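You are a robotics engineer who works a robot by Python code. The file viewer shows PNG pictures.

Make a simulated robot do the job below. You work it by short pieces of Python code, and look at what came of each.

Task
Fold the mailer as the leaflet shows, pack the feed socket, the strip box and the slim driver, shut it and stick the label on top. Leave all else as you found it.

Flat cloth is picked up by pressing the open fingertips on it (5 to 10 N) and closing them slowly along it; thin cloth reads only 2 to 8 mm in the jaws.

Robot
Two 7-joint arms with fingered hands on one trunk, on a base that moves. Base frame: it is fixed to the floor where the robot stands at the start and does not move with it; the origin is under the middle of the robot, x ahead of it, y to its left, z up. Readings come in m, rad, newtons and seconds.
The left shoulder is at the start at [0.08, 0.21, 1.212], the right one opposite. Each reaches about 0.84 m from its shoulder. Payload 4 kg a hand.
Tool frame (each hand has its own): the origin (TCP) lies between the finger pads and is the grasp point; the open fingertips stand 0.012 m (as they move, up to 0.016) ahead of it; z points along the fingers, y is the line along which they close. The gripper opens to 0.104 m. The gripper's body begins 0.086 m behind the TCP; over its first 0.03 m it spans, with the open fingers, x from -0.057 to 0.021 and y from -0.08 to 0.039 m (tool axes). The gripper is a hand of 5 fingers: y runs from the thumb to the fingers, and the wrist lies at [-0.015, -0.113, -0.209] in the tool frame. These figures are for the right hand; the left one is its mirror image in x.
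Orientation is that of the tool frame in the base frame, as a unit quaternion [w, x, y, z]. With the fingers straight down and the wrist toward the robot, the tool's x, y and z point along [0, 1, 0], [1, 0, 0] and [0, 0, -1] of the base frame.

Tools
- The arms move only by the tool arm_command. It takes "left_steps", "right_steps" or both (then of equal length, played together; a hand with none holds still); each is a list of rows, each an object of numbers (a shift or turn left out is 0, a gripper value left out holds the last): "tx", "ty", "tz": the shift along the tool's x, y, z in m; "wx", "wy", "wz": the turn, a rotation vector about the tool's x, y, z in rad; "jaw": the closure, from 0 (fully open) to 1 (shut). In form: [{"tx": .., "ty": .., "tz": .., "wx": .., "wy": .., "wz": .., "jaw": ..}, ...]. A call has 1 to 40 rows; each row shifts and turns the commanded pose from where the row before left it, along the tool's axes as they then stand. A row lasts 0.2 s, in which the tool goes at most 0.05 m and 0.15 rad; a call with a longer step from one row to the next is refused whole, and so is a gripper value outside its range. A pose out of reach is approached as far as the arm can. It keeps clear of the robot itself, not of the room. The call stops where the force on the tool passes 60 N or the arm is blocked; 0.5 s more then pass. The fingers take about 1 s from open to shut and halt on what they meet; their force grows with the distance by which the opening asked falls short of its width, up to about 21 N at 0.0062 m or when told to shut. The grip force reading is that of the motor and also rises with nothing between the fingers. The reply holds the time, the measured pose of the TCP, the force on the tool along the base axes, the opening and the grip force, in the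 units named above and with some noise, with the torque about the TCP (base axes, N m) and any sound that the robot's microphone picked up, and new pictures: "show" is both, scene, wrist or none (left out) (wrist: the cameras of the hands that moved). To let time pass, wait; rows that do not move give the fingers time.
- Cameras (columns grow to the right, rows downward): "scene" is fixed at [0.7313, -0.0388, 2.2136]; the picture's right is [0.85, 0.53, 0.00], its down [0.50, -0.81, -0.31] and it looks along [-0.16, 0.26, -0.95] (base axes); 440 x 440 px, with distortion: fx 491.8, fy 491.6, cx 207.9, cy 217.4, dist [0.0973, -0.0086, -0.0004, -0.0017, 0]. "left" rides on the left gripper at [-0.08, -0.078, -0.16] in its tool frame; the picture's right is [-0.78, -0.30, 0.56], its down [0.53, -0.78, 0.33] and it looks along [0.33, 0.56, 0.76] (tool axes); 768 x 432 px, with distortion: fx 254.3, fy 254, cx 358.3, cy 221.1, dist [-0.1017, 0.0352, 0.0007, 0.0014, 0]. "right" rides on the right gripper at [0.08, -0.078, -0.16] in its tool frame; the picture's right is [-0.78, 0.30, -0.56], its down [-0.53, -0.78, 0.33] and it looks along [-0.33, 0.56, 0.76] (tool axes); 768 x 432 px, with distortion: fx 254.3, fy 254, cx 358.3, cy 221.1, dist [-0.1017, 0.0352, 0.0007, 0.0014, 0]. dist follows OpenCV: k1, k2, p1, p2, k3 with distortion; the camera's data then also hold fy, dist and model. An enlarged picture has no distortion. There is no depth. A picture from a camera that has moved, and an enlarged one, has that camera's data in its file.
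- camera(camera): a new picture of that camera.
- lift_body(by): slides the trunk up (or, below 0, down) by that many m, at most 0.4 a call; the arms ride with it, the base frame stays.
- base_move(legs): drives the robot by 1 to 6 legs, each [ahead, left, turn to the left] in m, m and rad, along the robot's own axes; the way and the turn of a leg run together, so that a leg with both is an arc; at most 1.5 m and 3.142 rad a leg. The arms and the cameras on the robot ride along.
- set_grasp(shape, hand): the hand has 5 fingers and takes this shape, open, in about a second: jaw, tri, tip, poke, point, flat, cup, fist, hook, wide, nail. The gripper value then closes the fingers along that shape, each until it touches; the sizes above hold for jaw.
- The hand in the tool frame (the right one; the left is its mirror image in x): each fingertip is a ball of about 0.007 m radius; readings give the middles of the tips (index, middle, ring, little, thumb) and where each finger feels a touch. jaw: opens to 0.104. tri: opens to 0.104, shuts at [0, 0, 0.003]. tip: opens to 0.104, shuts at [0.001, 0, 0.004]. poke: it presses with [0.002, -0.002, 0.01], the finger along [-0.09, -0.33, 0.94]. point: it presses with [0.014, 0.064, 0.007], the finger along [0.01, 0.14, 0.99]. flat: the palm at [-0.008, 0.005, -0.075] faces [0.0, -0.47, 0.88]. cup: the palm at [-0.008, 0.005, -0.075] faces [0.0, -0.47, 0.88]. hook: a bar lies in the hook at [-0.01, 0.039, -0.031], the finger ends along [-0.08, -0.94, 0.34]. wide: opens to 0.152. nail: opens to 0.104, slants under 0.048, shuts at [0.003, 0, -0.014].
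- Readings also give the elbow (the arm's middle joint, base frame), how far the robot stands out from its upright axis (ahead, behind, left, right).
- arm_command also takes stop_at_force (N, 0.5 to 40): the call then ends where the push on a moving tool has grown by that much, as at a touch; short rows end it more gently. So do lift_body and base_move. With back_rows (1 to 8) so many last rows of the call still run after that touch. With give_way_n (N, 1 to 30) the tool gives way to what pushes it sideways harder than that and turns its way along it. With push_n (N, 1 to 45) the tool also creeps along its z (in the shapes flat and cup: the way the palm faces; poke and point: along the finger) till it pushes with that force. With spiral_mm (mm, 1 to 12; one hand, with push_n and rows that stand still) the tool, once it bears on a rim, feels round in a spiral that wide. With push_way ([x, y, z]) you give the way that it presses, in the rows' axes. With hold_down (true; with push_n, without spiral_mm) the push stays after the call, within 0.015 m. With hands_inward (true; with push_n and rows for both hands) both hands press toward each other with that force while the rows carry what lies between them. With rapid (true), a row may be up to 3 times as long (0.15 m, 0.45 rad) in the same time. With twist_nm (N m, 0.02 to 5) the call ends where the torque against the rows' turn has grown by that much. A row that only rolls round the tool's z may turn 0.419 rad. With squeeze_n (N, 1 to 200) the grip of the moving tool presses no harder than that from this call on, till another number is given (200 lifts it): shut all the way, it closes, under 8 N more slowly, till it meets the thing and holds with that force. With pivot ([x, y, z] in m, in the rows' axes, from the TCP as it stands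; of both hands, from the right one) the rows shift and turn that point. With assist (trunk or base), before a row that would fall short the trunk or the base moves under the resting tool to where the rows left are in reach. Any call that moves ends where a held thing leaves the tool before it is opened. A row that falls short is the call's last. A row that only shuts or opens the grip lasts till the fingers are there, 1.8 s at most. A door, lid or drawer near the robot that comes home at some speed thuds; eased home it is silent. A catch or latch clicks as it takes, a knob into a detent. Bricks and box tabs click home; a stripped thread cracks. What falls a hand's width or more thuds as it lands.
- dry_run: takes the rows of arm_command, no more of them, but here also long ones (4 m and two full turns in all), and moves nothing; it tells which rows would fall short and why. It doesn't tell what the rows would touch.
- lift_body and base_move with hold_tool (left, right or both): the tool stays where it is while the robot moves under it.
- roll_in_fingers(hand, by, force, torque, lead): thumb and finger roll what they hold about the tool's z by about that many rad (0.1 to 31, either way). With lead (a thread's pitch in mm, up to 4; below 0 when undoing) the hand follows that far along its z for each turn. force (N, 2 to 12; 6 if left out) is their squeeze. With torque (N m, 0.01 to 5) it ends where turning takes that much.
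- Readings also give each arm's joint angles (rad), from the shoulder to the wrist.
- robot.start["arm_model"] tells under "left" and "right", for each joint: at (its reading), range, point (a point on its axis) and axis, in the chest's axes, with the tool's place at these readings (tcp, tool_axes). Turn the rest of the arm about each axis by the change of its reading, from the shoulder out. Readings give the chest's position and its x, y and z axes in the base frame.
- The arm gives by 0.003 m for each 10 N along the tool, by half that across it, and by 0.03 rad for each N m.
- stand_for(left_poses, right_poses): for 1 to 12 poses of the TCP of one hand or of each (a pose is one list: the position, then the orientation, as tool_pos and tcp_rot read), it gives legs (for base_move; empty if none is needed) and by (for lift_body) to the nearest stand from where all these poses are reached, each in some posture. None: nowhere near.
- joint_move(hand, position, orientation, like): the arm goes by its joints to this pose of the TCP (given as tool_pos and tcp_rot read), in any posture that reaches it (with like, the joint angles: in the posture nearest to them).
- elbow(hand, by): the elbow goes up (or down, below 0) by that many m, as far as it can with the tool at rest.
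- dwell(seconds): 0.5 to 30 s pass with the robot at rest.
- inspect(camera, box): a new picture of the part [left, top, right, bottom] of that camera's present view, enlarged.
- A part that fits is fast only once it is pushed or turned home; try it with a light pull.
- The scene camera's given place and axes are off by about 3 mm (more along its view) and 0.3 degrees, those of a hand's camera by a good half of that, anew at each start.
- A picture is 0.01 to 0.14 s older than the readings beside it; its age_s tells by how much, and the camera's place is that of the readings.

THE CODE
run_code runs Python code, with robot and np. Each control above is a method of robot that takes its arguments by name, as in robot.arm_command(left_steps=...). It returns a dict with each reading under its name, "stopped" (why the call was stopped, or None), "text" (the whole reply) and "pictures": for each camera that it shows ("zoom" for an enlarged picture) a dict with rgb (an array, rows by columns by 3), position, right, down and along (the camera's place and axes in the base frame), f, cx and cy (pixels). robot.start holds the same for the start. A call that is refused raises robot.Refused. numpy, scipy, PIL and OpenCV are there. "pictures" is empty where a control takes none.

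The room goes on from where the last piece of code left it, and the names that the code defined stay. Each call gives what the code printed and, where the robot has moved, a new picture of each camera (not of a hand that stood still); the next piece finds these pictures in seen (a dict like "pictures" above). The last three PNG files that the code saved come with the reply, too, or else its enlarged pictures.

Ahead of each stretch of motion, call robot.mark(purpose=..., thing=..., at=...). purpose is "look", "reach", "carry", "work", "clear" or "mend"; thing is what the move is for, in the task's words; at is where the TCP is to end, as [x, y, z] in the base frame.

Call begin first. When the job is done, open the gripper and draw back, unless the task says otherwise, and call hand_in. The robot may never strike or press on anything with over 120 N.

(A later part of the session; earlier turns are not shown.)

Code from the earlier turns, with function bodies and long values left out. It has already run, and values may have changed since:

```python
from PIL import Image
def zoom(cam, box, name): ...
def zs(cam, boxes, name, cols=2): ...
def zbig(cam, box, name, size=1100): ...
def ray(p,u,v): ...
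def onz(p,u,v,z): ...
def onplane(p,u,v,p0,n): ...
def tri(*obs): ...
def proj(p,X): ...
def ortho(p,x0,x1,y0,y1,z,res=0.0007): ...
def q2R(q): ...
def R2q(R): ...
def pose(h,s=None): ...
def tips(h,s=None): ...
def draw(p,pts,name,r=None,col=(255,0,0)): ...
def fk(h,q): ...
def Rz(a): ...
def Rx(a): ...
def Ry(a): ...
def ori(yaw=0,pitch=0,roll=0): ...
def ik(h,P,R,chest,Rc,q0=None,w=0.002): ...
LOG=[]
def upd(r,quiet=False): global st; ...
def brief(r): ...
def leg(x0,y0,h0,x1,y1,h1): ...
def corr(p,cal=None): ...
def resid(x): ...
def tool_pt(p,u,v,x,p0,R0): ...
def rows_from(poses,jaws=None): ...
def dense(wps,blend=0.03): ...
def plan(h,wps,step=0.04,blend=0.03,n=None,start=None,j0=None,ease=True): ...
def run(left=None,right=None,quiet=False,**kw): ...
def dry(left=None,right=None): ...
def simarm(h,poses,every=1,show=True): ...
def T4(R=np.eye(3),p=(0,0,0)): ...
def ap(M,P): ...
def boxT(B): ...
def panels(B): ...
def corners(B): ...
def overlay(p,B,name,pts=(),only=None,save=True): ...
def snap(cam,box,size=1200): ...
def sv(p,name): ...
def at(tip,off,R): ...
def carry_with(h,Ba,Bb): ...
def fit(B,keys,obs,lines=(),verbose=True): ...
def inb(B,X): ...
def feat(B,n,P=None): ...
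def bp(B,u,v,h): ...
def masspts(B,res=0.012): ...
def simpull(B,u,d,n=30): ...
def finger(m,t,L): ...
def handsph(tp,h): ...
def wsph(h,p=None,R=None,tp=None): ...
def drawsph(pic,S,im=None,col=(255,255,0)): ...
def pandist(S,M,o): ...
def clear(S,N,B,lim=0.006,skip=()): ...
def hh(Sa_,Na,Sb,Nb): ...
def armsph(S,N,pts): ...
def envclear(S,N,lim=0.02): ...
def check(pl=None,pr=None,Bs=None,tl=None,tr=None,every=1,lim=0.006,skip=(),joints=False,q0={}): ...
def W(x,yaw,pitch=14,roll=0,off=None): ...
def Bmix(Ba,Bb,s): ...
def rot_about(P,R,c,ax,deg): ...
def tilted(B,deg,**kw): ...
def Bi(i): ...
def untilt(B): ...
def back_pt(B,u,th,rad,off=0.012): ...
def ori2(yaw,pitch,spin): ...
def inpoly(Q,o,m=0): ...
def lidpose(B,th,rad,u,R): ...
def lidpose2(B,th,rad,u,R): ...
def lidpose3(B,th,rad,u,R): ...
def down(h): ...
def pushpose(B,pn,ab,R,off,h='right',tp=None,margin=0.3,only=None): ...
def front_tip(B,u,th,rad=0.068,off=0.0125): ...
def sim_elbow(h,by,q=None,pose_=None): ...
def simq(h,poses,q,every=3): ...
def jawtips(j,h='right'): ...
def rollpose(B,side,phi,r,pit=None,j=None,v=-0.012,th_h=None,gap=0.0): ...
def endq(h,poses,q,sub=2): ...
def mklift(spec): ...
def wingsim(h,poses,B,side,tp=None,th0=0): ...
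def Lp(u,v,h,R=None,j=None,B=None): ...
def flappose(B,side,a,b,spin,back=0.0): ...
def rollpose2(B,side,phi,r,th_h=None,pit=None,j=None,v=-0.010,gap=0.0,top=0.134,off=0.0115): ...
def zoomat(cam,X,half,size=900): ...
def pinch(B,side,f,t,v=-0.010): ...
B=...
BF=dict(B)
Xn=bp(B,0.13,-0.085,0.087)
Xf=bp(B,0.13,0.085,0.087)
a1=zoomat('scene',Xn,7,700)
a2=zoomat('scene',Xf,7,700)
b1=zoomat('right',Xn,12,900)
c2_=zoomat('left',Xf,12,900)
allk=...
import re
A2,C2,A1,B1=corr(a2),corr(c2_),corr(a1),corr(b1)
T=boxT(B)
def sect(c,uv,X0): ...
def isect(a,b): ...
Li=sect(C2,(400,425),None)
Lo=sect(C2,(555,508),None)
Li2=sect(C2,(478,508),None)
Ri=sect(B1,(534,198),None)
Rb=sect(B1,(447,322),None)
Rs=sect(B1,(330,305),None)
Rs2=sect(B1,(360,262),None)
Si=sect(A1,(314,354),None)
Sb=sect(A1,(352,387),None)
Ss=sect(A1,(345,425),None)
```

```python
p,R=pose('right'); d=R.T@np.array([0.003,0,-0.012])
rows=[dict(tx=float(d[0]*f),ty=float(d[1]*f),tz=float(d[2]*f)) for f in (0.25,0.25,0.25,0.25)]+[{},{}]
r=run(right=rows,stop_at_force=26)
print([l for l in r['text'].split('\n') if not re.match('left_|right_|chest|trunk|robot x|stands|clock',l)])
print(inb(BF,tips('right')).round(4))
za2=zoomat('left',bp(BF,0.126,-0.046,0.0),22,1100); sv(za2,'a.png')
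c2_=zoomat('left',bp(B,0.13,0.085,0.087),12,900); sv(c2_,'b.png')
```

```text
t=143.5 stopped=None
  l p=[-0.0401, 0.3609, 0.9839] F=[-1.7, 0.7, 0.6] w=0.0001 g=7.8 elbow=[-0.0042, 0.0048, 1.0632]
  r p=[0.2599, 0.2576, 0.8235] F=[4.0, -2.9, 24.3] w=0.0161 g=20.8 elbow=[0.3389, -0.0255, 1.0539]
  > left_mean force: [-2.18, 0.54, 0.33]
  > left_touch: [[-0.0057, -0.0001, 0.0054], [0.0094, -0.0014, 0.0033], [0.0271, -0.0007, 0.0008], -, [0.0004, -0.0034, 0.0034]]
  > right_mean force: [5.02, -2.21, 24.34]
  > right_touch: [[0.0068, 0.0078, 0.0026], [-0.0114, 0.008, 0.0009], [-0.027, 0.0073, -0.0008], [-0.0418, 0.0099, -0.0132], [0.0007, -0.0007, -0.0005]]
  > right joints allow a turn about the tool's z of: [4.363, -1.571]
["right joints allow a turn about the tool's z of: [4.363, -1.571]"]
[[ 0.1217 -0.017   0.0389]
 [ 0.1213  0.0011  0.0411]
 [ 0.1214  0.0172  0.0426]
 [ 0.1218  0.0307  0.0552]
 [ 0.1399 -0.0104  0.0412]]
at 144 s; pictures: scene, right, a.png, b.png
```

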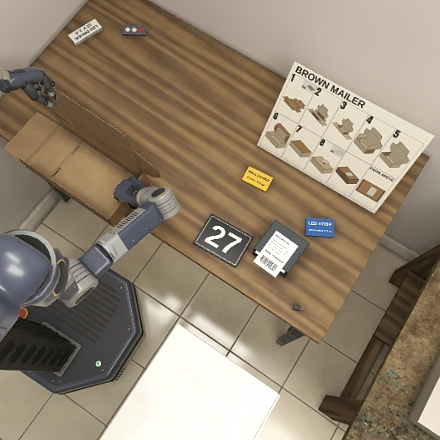

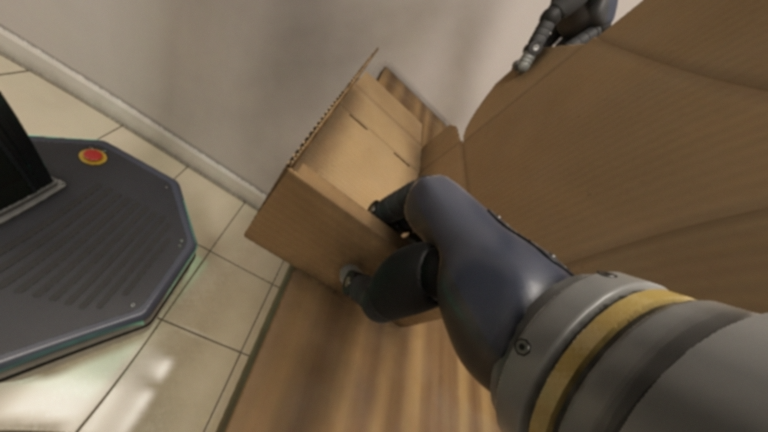

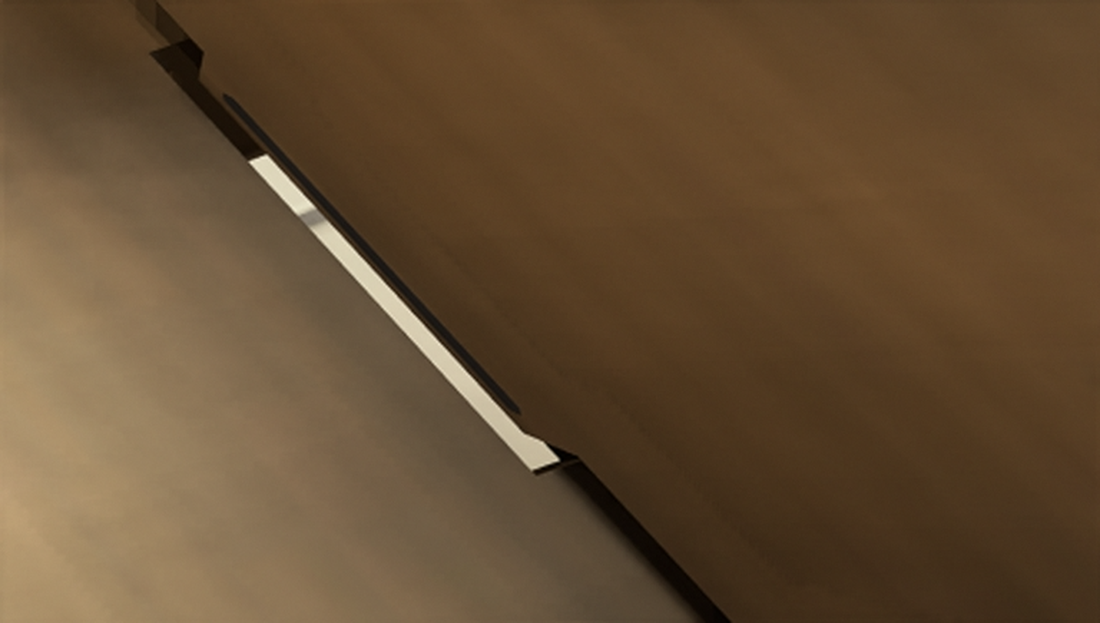

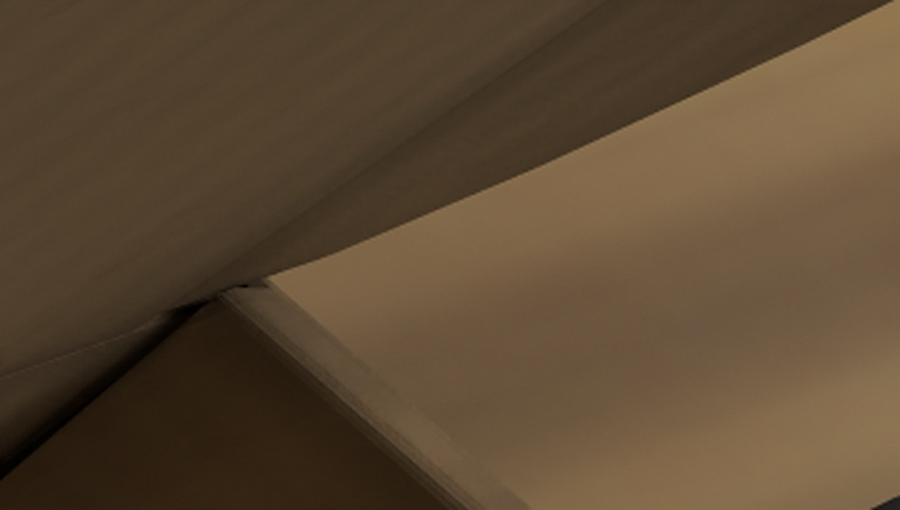

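```python
def snd(r): 
    L=[l for l in r['text'].split('\n') if not re.match('left_|right_|left joints|right joints|chest|trunk|robot x|stands|clock',l)]
    if L: print('OTHER:',L)
r=run(right=[{'jaw':1.0}]+[{}]*11,squeeze_n=5,push_n=15,push_way=down('right')); snd(r)
print(inb(BF,tips('right')).round(4))
za2=zoomat('left',bp(BF,0.126,-0.046,0.0),22,1100); sv(za2,'a.png')
c2_=zoomat('left',bp(B,0.13,0.085,0.087),12,900); sv(c2_,'b.png')
zr=snap('right',[250,120,480,340],1000); sv(zr,'c.png')
```

```text
t=146.4 stopped=None
  l p=[-0.0402, 0.3613, 0.9839] F=[-0.2, 1.0, 1.2] w=0.0001 g=8.0 elbow=[-0.0086, 0.0036, 1.0635]
  r p=[0.2586, 0.2562, 0.7985] F=[-0.5, -0.8, 9.4] w=0.0131 g=5.0 elbow=[0.3404, -0.0238, 1.0559]
  > left_mean force: [-1.26, 0.68, 0.45]
  > left_touch: [[-0.0057, -0.0006, 0.0048], [0.0102, -0.0004, 0.0027], [0.0281, -0.0003, 0.0006], -, [0.0003, -0.0035, 0.0032]]
  > right_mean force: [0.86, -0.18, 7.08]
  > right_touch: [[0.0058, 0.0066, 0.0015], -, [-0.0274, 0.0058, -0.0003], [-0.0489, 0.0146, -0.071], [0.0004, -0.0029, 0.002]]
  > right joints allow a turn about the tool's z of: [4.363, -1.571]
[[ 0.1209 -0.0175  0.0149]
 [ 0.1196 -0.0006  0.0153]
 [ 0.121   0.0168  0.0166]
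 [ 0.121   0.0329  0.0292]
 [ 0.1417 -0.0126  0.0125]]
at 146 s; pictures: scene, right, a.png, b.png, c.png
```

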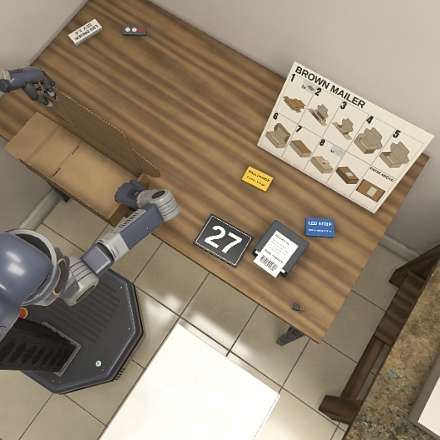

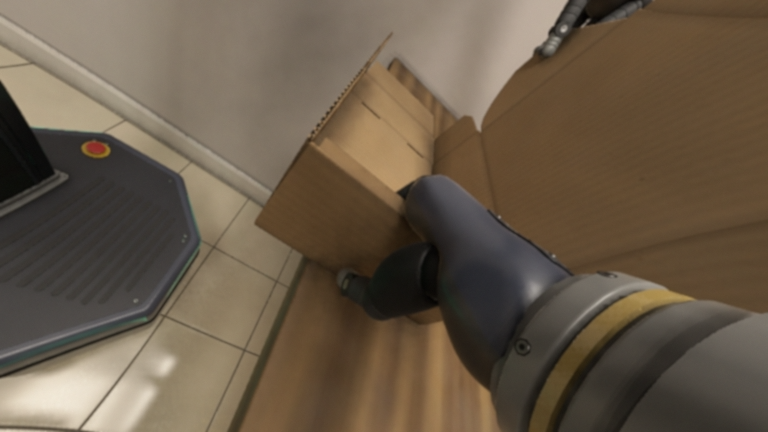

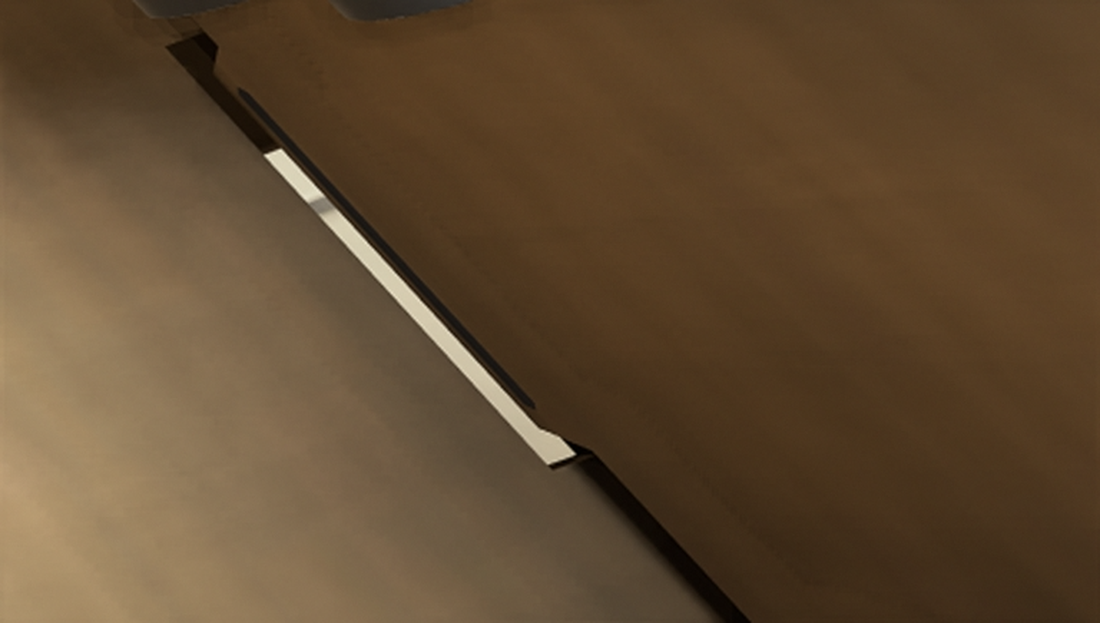

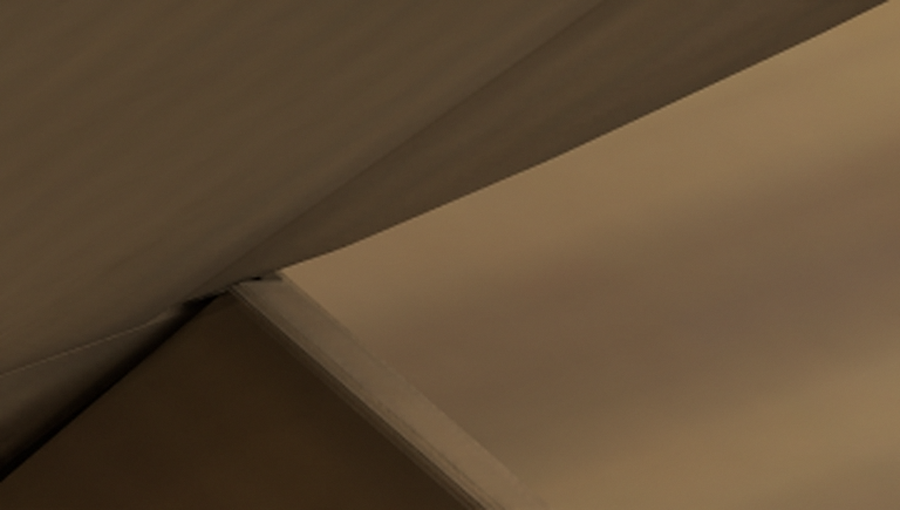

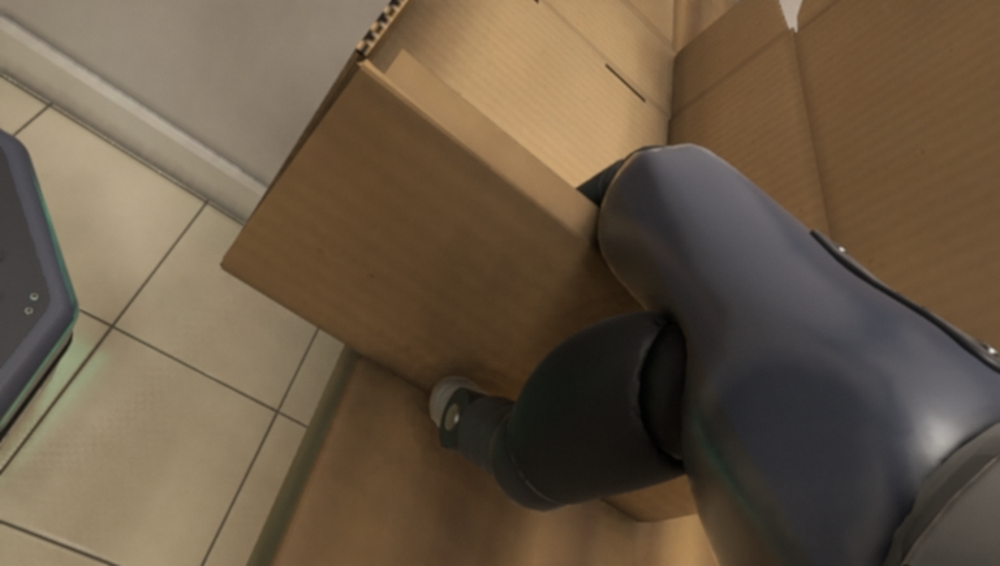

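```python
r=run(right=[{}]*8,push_n=28,push_way=down('right')); snd(r)
print(inb(BF,tips('right')).round(4))
za2=zoomat('left',bp(BF,0.126,-0.046,0.0),22,1100); sv(za2,'a.png')
c2_=zoomat('left',bp(B,0.13,0.085,0.087),12,900); sv(c2_,'b.png')
```

```text
t=148.2 stopped=None
  l p=[-0.0412, 0.3624, 0.9852] F=[0.4, 0.5, 0.3] w=0.0001 g=7.9 elbow=[-0.0067, 0.0027, 1.0623]
  r p=[0.2567, 0.2585, 0.7951] F=[-0.3, -3.9, 25.7] w=0.0132 g=4.7 elbow=[0.3367, -0.017, 1.0577]
  > left_mean force: [-0.34, 0.58, 0.28]
  > left_touch: [[-0.0057, 0.0002, 0.0048], [0.0106, -0.001, 0.0032], [0.0263, -0.0011, 0.0011], -, [0.0001, -0.0034, 0.0027]]
  > right_mean force: [0.26, -2.96, 23.48]
  > right_touch: [[0.0062, 0.0056, 0.0019], -, [-0.0274, 0.0053, -0.0001], [-0.048, 0.0141, -0.0719], [0.0003, -0.0051, 0.0032]]
  > right joints allow a turn about the tool's z of: [1.222, -1.571]
  > heard: click, click
OTHER: ['heard: click, click']
[[ 0.1198 -0.0154  0.0109]
 [ 0.1175  0.0015  0.0121]
 [ 0.1207  0.018   0.0146]
 [ 0.1212  0.034   0.0261]
 [ 0.1403 -0.0104  0.0089]]
at 149 s; pictures: scene, right, a.png, b.png
```

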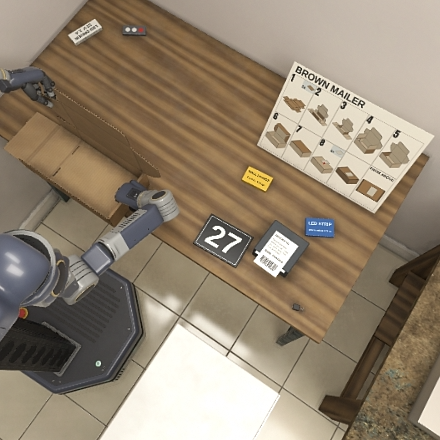

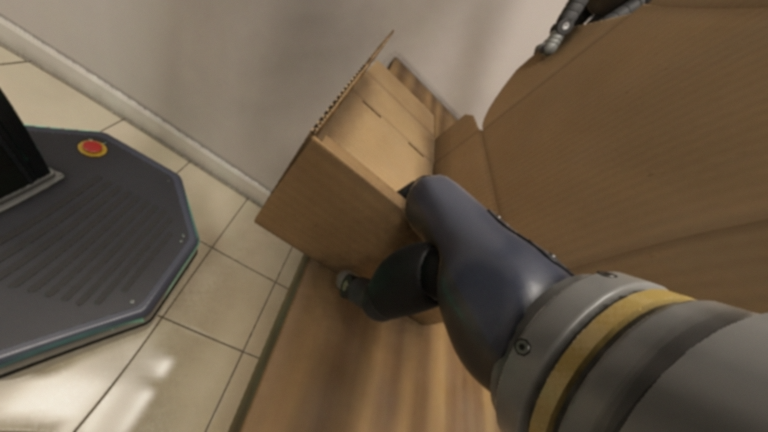

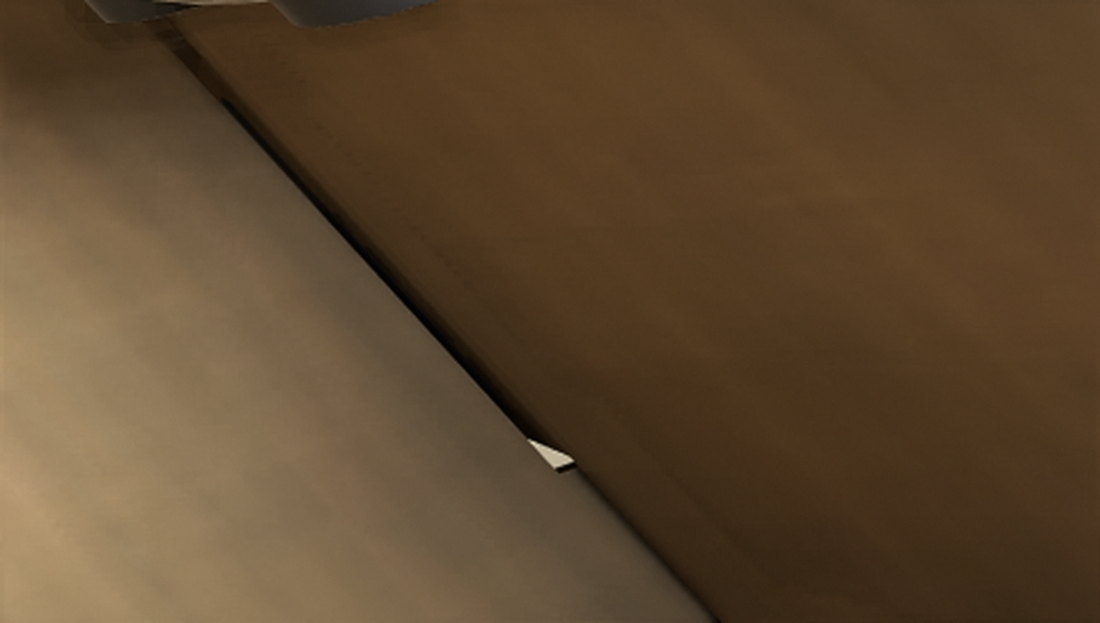

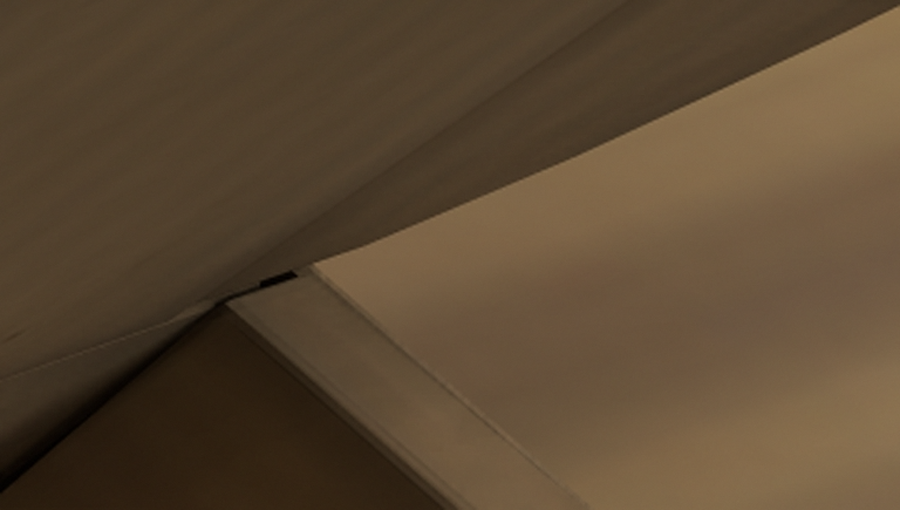

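```python
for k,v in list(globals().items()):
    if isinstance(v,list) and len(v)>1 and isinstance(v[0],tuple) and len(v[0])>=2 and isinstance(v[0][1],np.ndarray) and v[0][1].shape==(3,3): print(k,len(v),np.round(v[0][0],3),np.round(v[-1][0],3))
import linecache
srcs=[k for k in linecache.cache if not k.startswith('/')]
print(srcs[-60:])
```

```text
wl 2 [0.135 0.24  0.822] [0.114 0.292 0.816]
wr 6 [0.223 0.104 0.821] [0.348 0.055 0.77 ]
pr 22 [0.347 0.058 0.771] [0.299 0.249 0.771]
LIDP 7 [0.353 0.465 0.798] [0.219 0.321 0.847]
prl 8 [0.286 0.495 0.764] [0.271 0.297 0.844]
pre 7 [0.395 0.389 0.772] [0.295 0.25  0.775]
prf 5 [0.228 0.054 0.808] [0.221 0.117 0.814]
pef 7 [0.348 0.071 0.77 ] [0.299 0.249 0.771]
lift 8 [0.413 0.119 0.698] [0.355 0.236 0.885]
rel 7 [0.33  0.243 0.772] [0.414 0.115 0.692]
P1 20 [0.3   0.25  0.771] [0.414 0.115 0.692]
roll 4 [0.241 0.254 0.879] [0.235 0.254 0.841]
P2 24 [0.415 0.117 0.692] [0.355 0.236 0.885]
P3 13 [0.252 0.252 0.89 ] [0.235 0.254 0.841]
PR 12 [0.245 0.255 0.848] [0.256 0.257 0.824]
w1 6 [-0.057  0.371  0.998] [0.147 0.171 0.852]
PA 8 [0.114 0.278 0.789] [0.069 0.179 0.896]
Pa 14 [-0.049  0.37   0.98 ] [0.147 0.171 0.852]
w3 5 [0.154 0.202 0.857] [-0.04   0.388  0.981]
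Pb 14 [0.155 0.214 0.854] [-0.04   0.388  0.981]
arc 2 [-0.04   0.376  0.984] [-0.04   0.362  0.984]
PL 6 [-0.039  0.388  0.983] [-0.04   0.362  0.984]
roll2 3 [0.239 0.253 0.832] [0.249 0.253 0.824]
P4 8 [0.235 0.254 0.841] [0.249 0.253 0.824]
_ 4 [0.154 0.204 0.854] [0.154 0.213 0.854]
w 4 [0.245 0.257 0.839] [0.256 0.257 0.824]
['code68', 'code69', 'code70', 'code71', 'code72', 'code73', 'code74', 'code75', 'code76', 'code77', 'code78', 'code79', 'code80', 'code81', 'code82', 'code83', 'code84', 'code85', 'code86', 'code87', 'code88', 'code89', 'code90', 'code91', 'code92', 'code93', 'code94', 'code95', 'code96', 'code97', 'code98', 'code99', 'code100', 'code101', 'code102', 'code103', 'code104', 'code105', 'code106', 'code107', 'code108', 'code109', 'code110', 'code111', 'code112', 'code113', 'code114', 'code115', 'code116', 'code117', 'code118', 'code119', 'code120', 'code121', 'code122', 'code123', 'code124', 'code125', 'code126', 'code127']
at 149 s; pictures: none, as the robot has not moved
```

```python
z=snap('scene',[0,60,210,270],1200)
BF=dict(BF,oR=90,bR=90,iR=90,eFR=90,eBR=90)
overlay(z,BF,'a.png')
Lp_,LR_=pose('left')
robot.mark(purpose='clear',thing='lid flap of the mailer',at=[float(x) for x in Lp_])
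p,R=pose('right'); d=R.T@np.array([0,0,0.0085])
r=run(left=[{'jaw':0.7},{'jaw':0.45},{}],right=[dict(tx=float(d[0]/2),ty=float(d[1]/2),tz=float(d[2]/2),jaw=1.0)]*2+[{}],squeeze_n=200); snd(r)
z=snap('scene',[0,60,210,270],1200); overlay(z,BF,'b.png')
```

```text
t=149.9 stopped=None
  l p=[-0.0402, 0.3609, 0.9845] F=[0.0, 0.2, -0.5] w=0.0336 g=0.0 elbow=[-0.0074, 0.0034, 1.062]
  r p=[0.2571, 0.257, 0.7937] F=[0.2, 0.6, 7.4] w=0.0095 g=21.0 elbow=[0.3391, -0.0245, 1.0528]
  > right_touch: [[0.0063, 0.0056, 0.0035], [-0.0096, 0.0047, 0.0015], [-0.0284, 0.0049, -0.0011], [-0.044, 0.0059, -0.0128], [0.0001, -0.0036, 0.0013]]
  > left joints allow a turn about the tool's z of: [2.967, -3.491]
  > right joints allow a turn about the tool's z of: [4.363, -1.571]
at 150 s; pictures: scene, right, left, a.png, b.png
```

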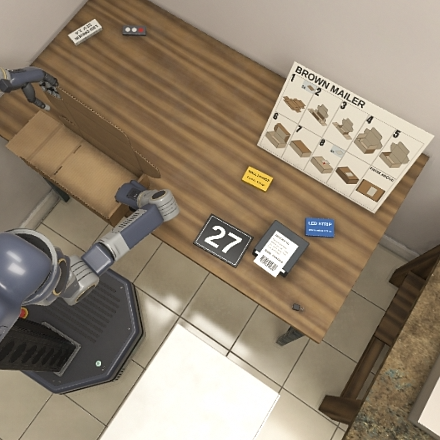

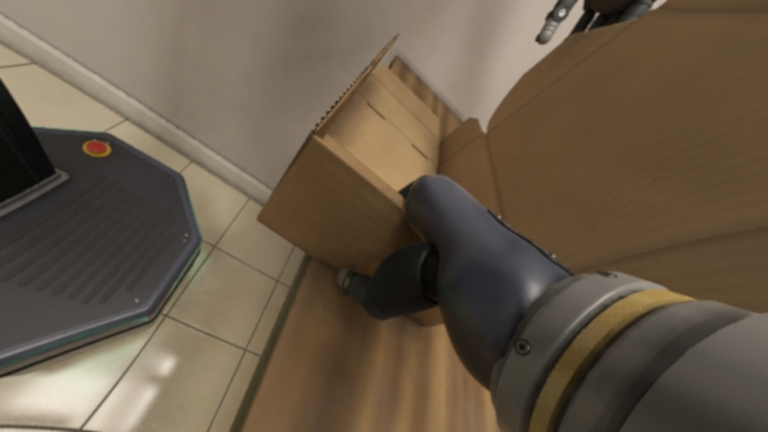

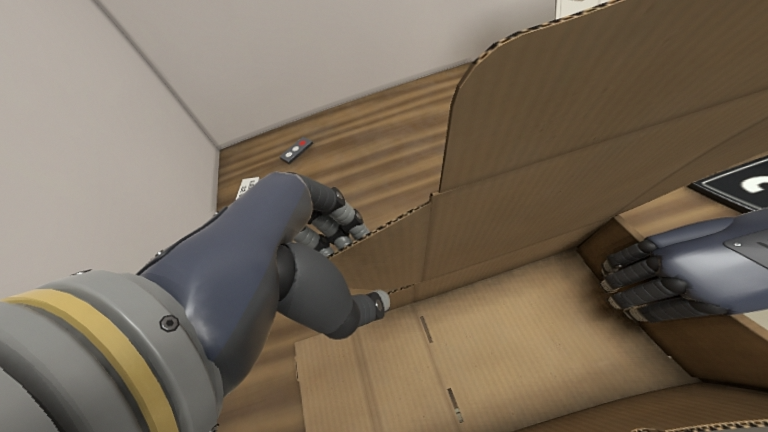

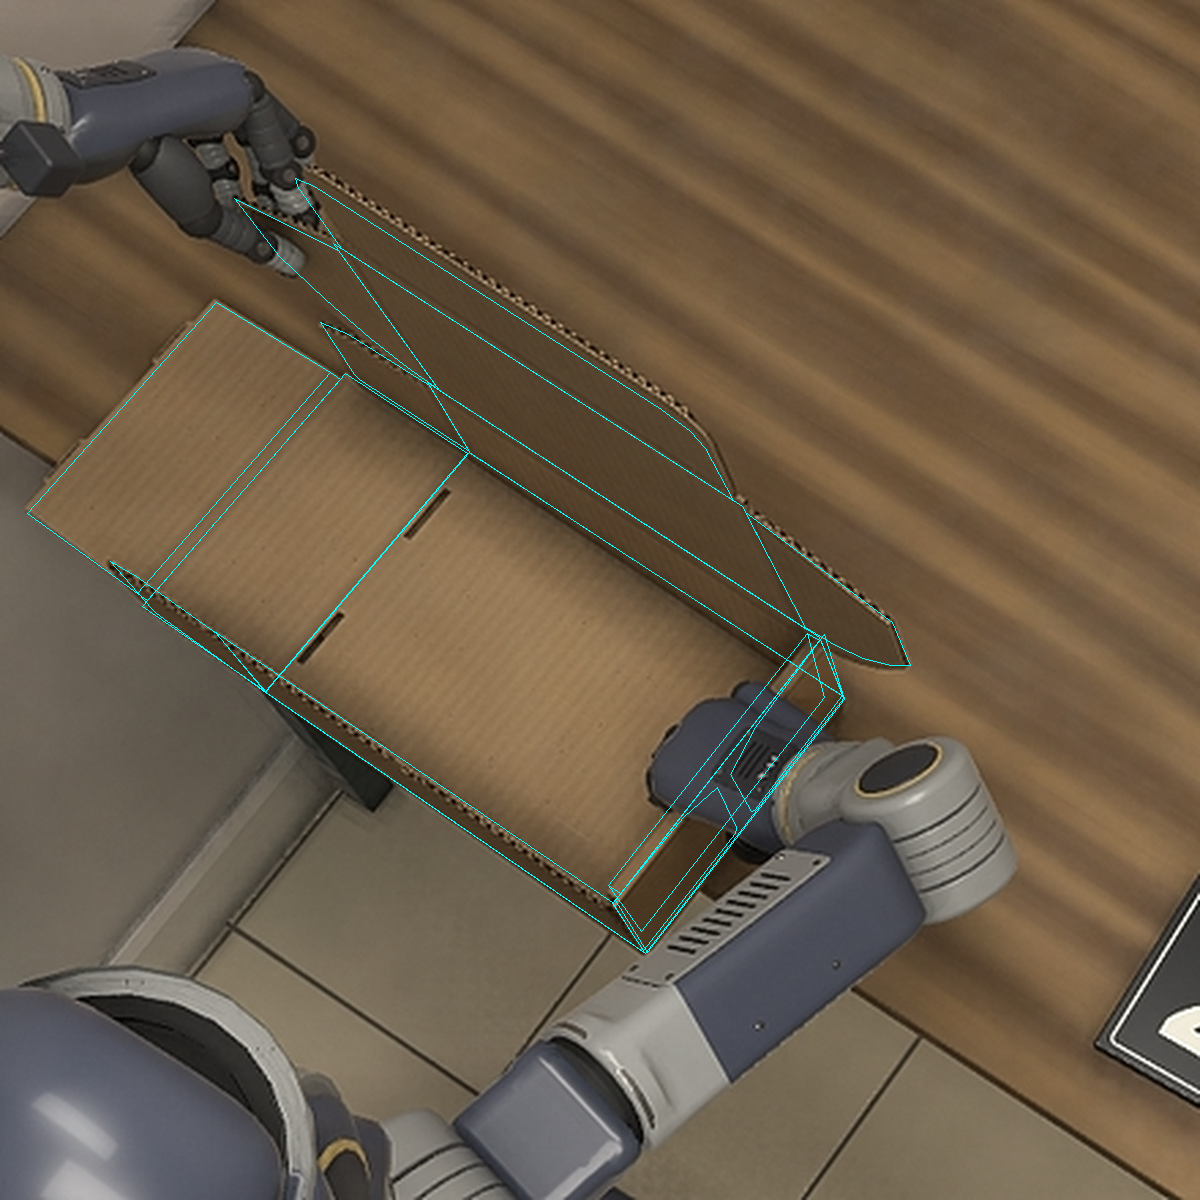

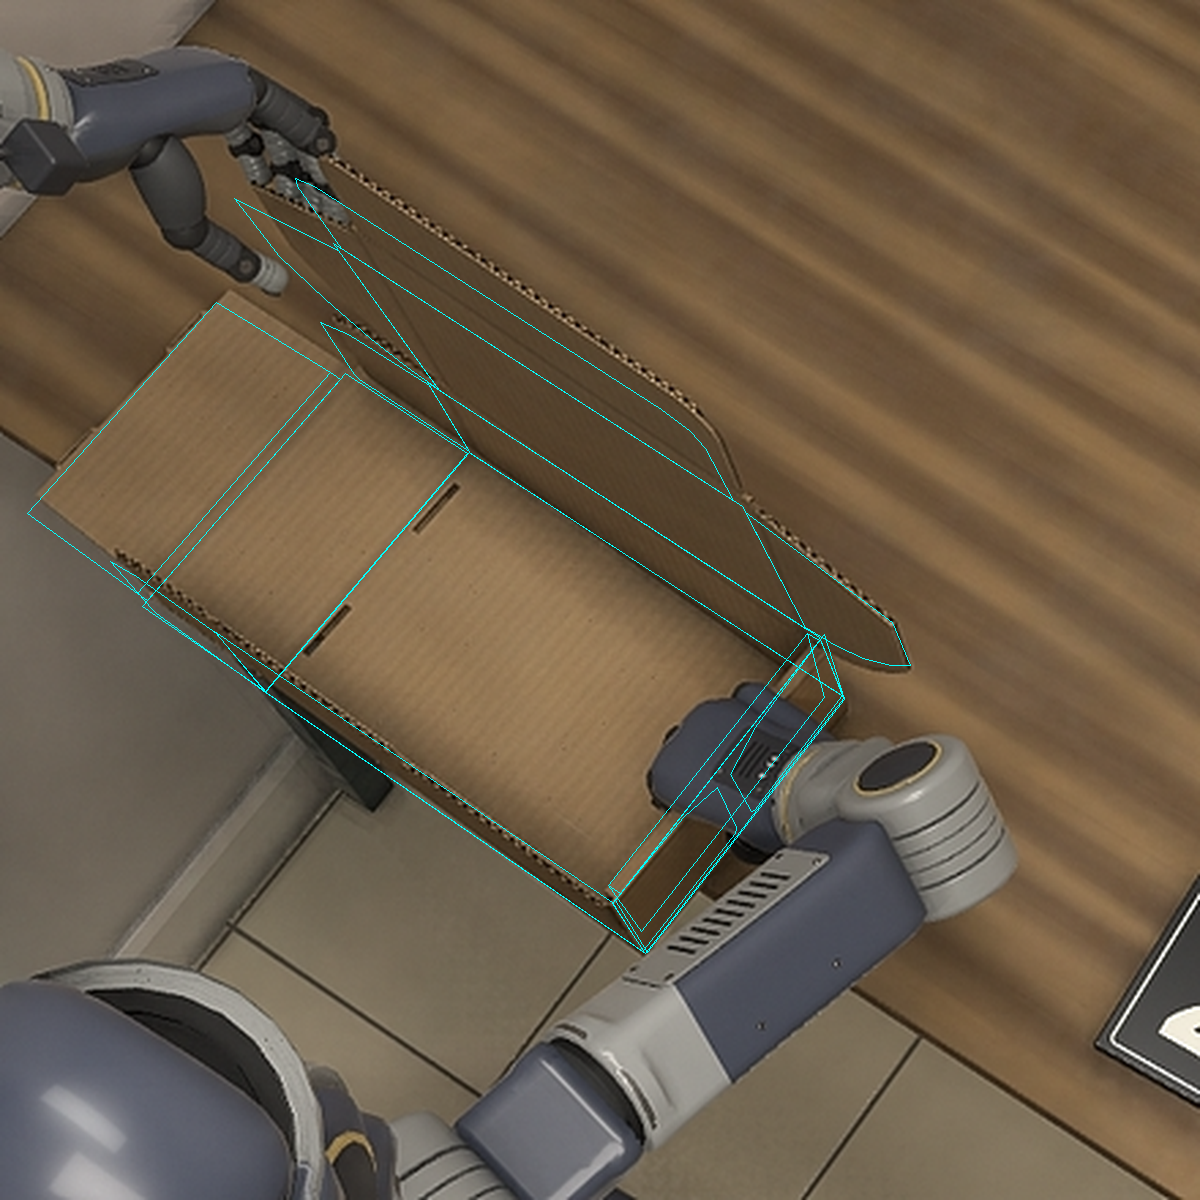

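```python
last=None
for l in LOG:
    c=np.round(l['chest position'],3)
    if last is None or np.abs(c-last).max()>0.015: print(l['clock'],c,l['right_tool_pos'],l['left_tool_pos']); last=c
B=fit(dict(BF),['x','y','yaw','back','front','lid'],[(z,'slotLfar',436,508),(z,'slotLnear',327,630),(z,'LtipFar',230,290),(z,'LtipNear',37,497),(z,'flapR.m',895,624),(z,'earBL.m',333,319),(z,'earFL.m',116,553),(z,'frontR.m',610,905),(z,'baseFR.o',646,950)])
BF=dict(B)
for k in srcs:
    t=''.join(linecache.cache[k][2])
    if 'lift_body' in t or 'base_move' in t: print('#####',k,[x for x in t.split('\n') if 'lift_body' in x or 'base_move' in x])
```

```text
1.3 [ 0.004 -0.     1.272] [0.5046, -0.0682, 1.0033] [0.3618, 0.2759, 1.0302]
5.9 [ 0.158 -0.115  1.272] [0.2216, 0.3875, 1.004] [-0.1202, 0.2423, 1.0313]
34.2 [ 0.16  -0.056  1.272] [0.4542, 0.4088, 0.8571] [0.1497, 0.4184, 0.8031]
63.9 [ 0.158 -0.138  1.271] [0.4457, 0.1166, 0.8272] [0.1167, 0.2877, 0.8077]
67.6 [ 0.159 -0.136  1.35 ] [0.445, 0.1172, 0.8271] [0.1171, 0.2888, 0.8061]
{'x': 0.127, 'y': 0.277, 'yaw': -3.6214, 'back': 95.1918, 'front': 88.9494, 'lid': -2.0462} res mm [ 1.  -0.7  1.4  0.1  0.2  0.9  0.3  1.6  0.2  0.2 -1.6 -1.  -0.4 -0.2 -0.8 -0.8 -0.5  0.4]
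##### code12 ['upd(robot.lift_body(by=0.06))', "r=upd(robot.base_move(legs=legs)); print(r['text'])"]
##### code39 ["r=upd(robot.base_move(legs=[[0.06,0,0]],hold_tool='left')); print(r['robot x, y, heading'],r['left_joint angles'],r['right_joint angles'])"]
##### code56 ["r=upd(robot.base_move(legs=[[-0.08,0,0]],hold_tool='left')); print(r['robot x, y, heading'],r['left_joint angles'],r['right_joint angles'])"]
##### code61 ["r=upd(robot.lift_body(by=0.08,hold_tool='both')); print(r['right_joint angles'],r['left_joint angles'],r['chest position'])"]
at 150 s; pictures: none, as the robot has not moved
```

```python
def carry(pose_,B0,B1,dz=0.0):
    M=boxT(B1)@np.linalg.inv(boxT(B0)); p,R=pose_
    return ap(M,p)+[0,0,dz],M[:3,:3]@R
BT=dict(BF,x=0.218,y=0.268,yaw=-1.5)
tgt=carry(pose('right'),BF,BT,0.0015)
rowsR,PR=plan('right',[tgt],step=0.025)
print(len(rowsR),tgt[0]); t=dry(right=rowsR)
if 'every row' in t:
    robot.mark(purpose='carry',thing='mailer (slide right, for room at its left side)',at=[float(x) for x in tgt[0]])
    r=run(right=rowsR); snd(r)
    z=snap('scene',[20,70,240,290],1200); overlay(z,BT,'b.png')
```

```text
5 [0.3488 0.2528 0.7952]
every row is in reach
t=151.7 stopped=None
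  l p=[-0.0405, 0.3609, 0.9844] F=[-0.9, -0.3, -0.2] w=0.056 g=0.0 elbow=[-0.0074, 0.0034, 1.062]
  r p=[0.35, 0.2521, 0.7948] F=[-3.7, -1.2, 5.5] w=0.0081 g=20.9 elbow=[0.347, 0.0106, 1.0582]
  > right_touch: [[0.0074, 0.0076, 0.0028], [-0.0097, 0.0044, 0.0025], [-0.0269, 0.0037, -0.0018], [-0.0431, 0.0052, -0.0132], [0.0008, -0.0027, 0.0024]]
  > right joints allow a turn about the tool's z of: [4.712, -1.222]
at 152 s; pictures: scene, right, left, b.png
```

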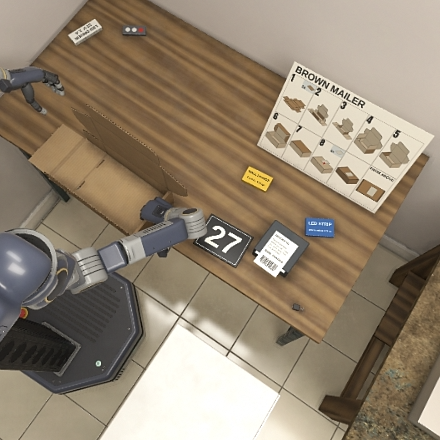

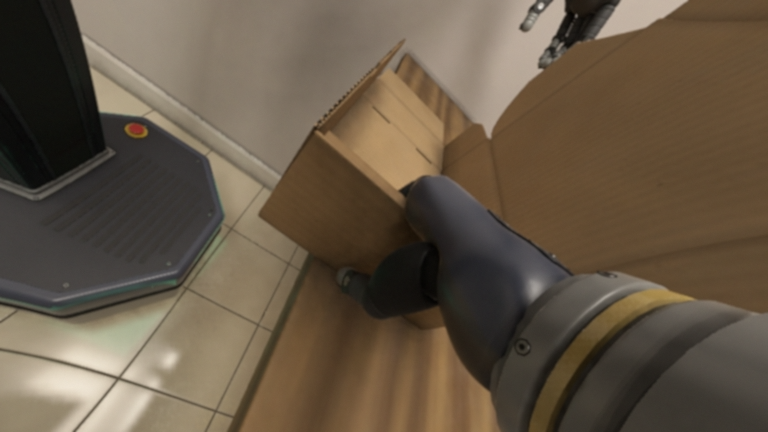

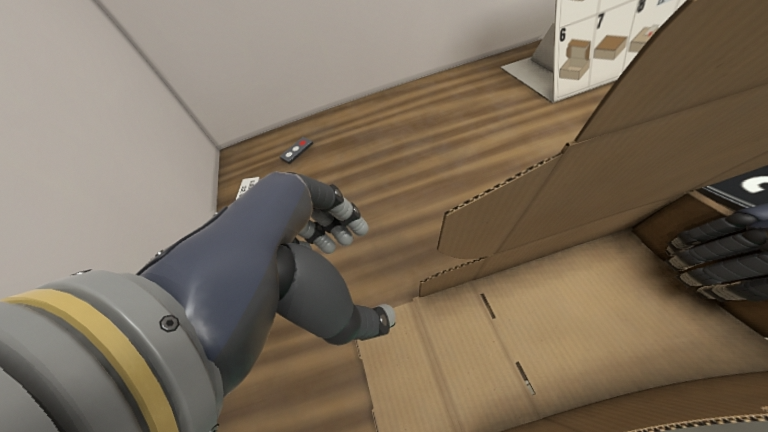

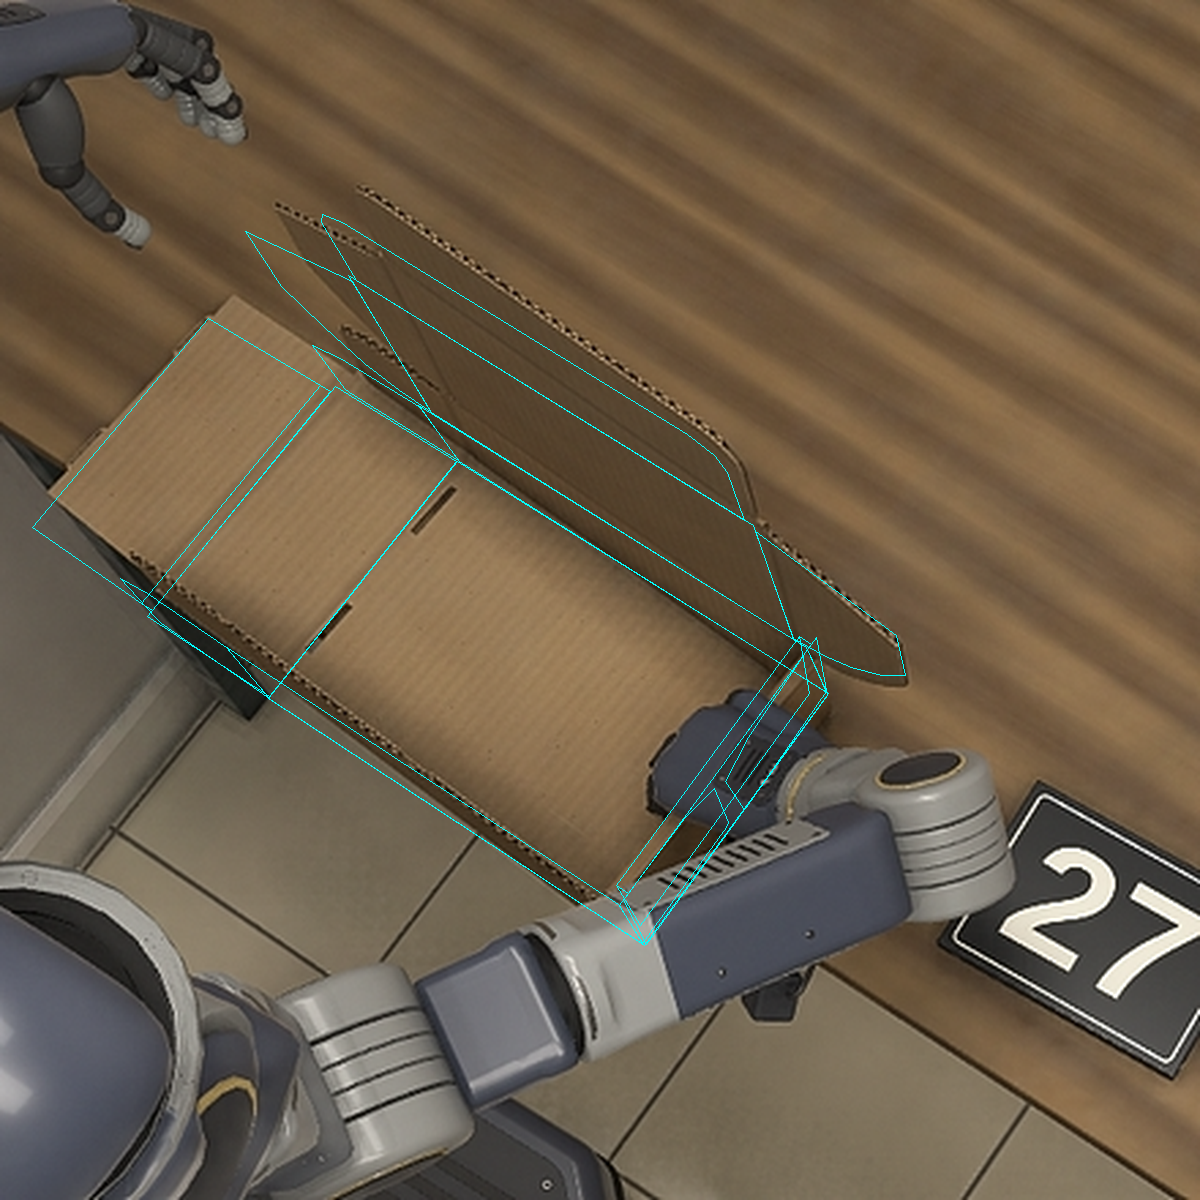

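```python
B=fit(dict(BT),['x','y','yaw','back','front','lid'],[(z,'slotLfar',433,510),(z,'slotLnear',330,628),(z,'LtipFar',235,295),(z,'LtipNear',48,493),(z,'flapR.m',897,641),(z,'flapL.m',277,206),(z,'earBL.m',343,329),(z,'earFL.m',130,555)])
BF=dict(B); print(feat(BF,'LtipNear'))
p,R=pose('right')
ang=-1.0-BF['yaw']+0.8
tgt=rot_about(p,R,p,[0,0,1],ang); tgt=(tgt[0]+[0,0.0,0.001],tgt[1])
rowsR,PR=plan('right',[tgt],n=3)
r=run(right=rowsR); snd(r)
z=snap('scene',[20,70,240,290],1200); overlay(z,BT,'b.png')
```

```text
{'x': 0.2172, 'y': 0.2711, 'yaw': -4.7839, 'back': 94.6486, 'front': 88.8204, 'lid': -3.1827} res mm [ 0.6 -0.3 -0.5 -0.   0.7  0.7  0.8  1.6  1.1  0.9 -0.4 -0.4 -3.3 -1.5 -1.  -0.8]
[-0.1     0.2163  0.7825]
t=152.6 stopped=None
  l p=[-0.0404, 0.361, 0.9842] F=[0.5, -0.2, 0.2] w=0.056 g=0.0 elbow=[-0.0074, 0.0034, 1.062]
  r p=[0.351, 0.2515, 0.7947] F=[-1.9, -0.9, 6.1] w=0.0081 g=21.3 elbow=[0.348, 0.0184, 1.0621]
  > right_touch: [[0.0059, 0.0068, 0.003], [-0.0107, 0.0045, 0.0015], [-0.027, 0.0037, -0.0023], -, [0.0016, -0.0031, 0.0018]]
  > right joints allow a turn about the tool's z of: [4.712, -1.222]
at 153 s; pictures: scene, right, b.png
```

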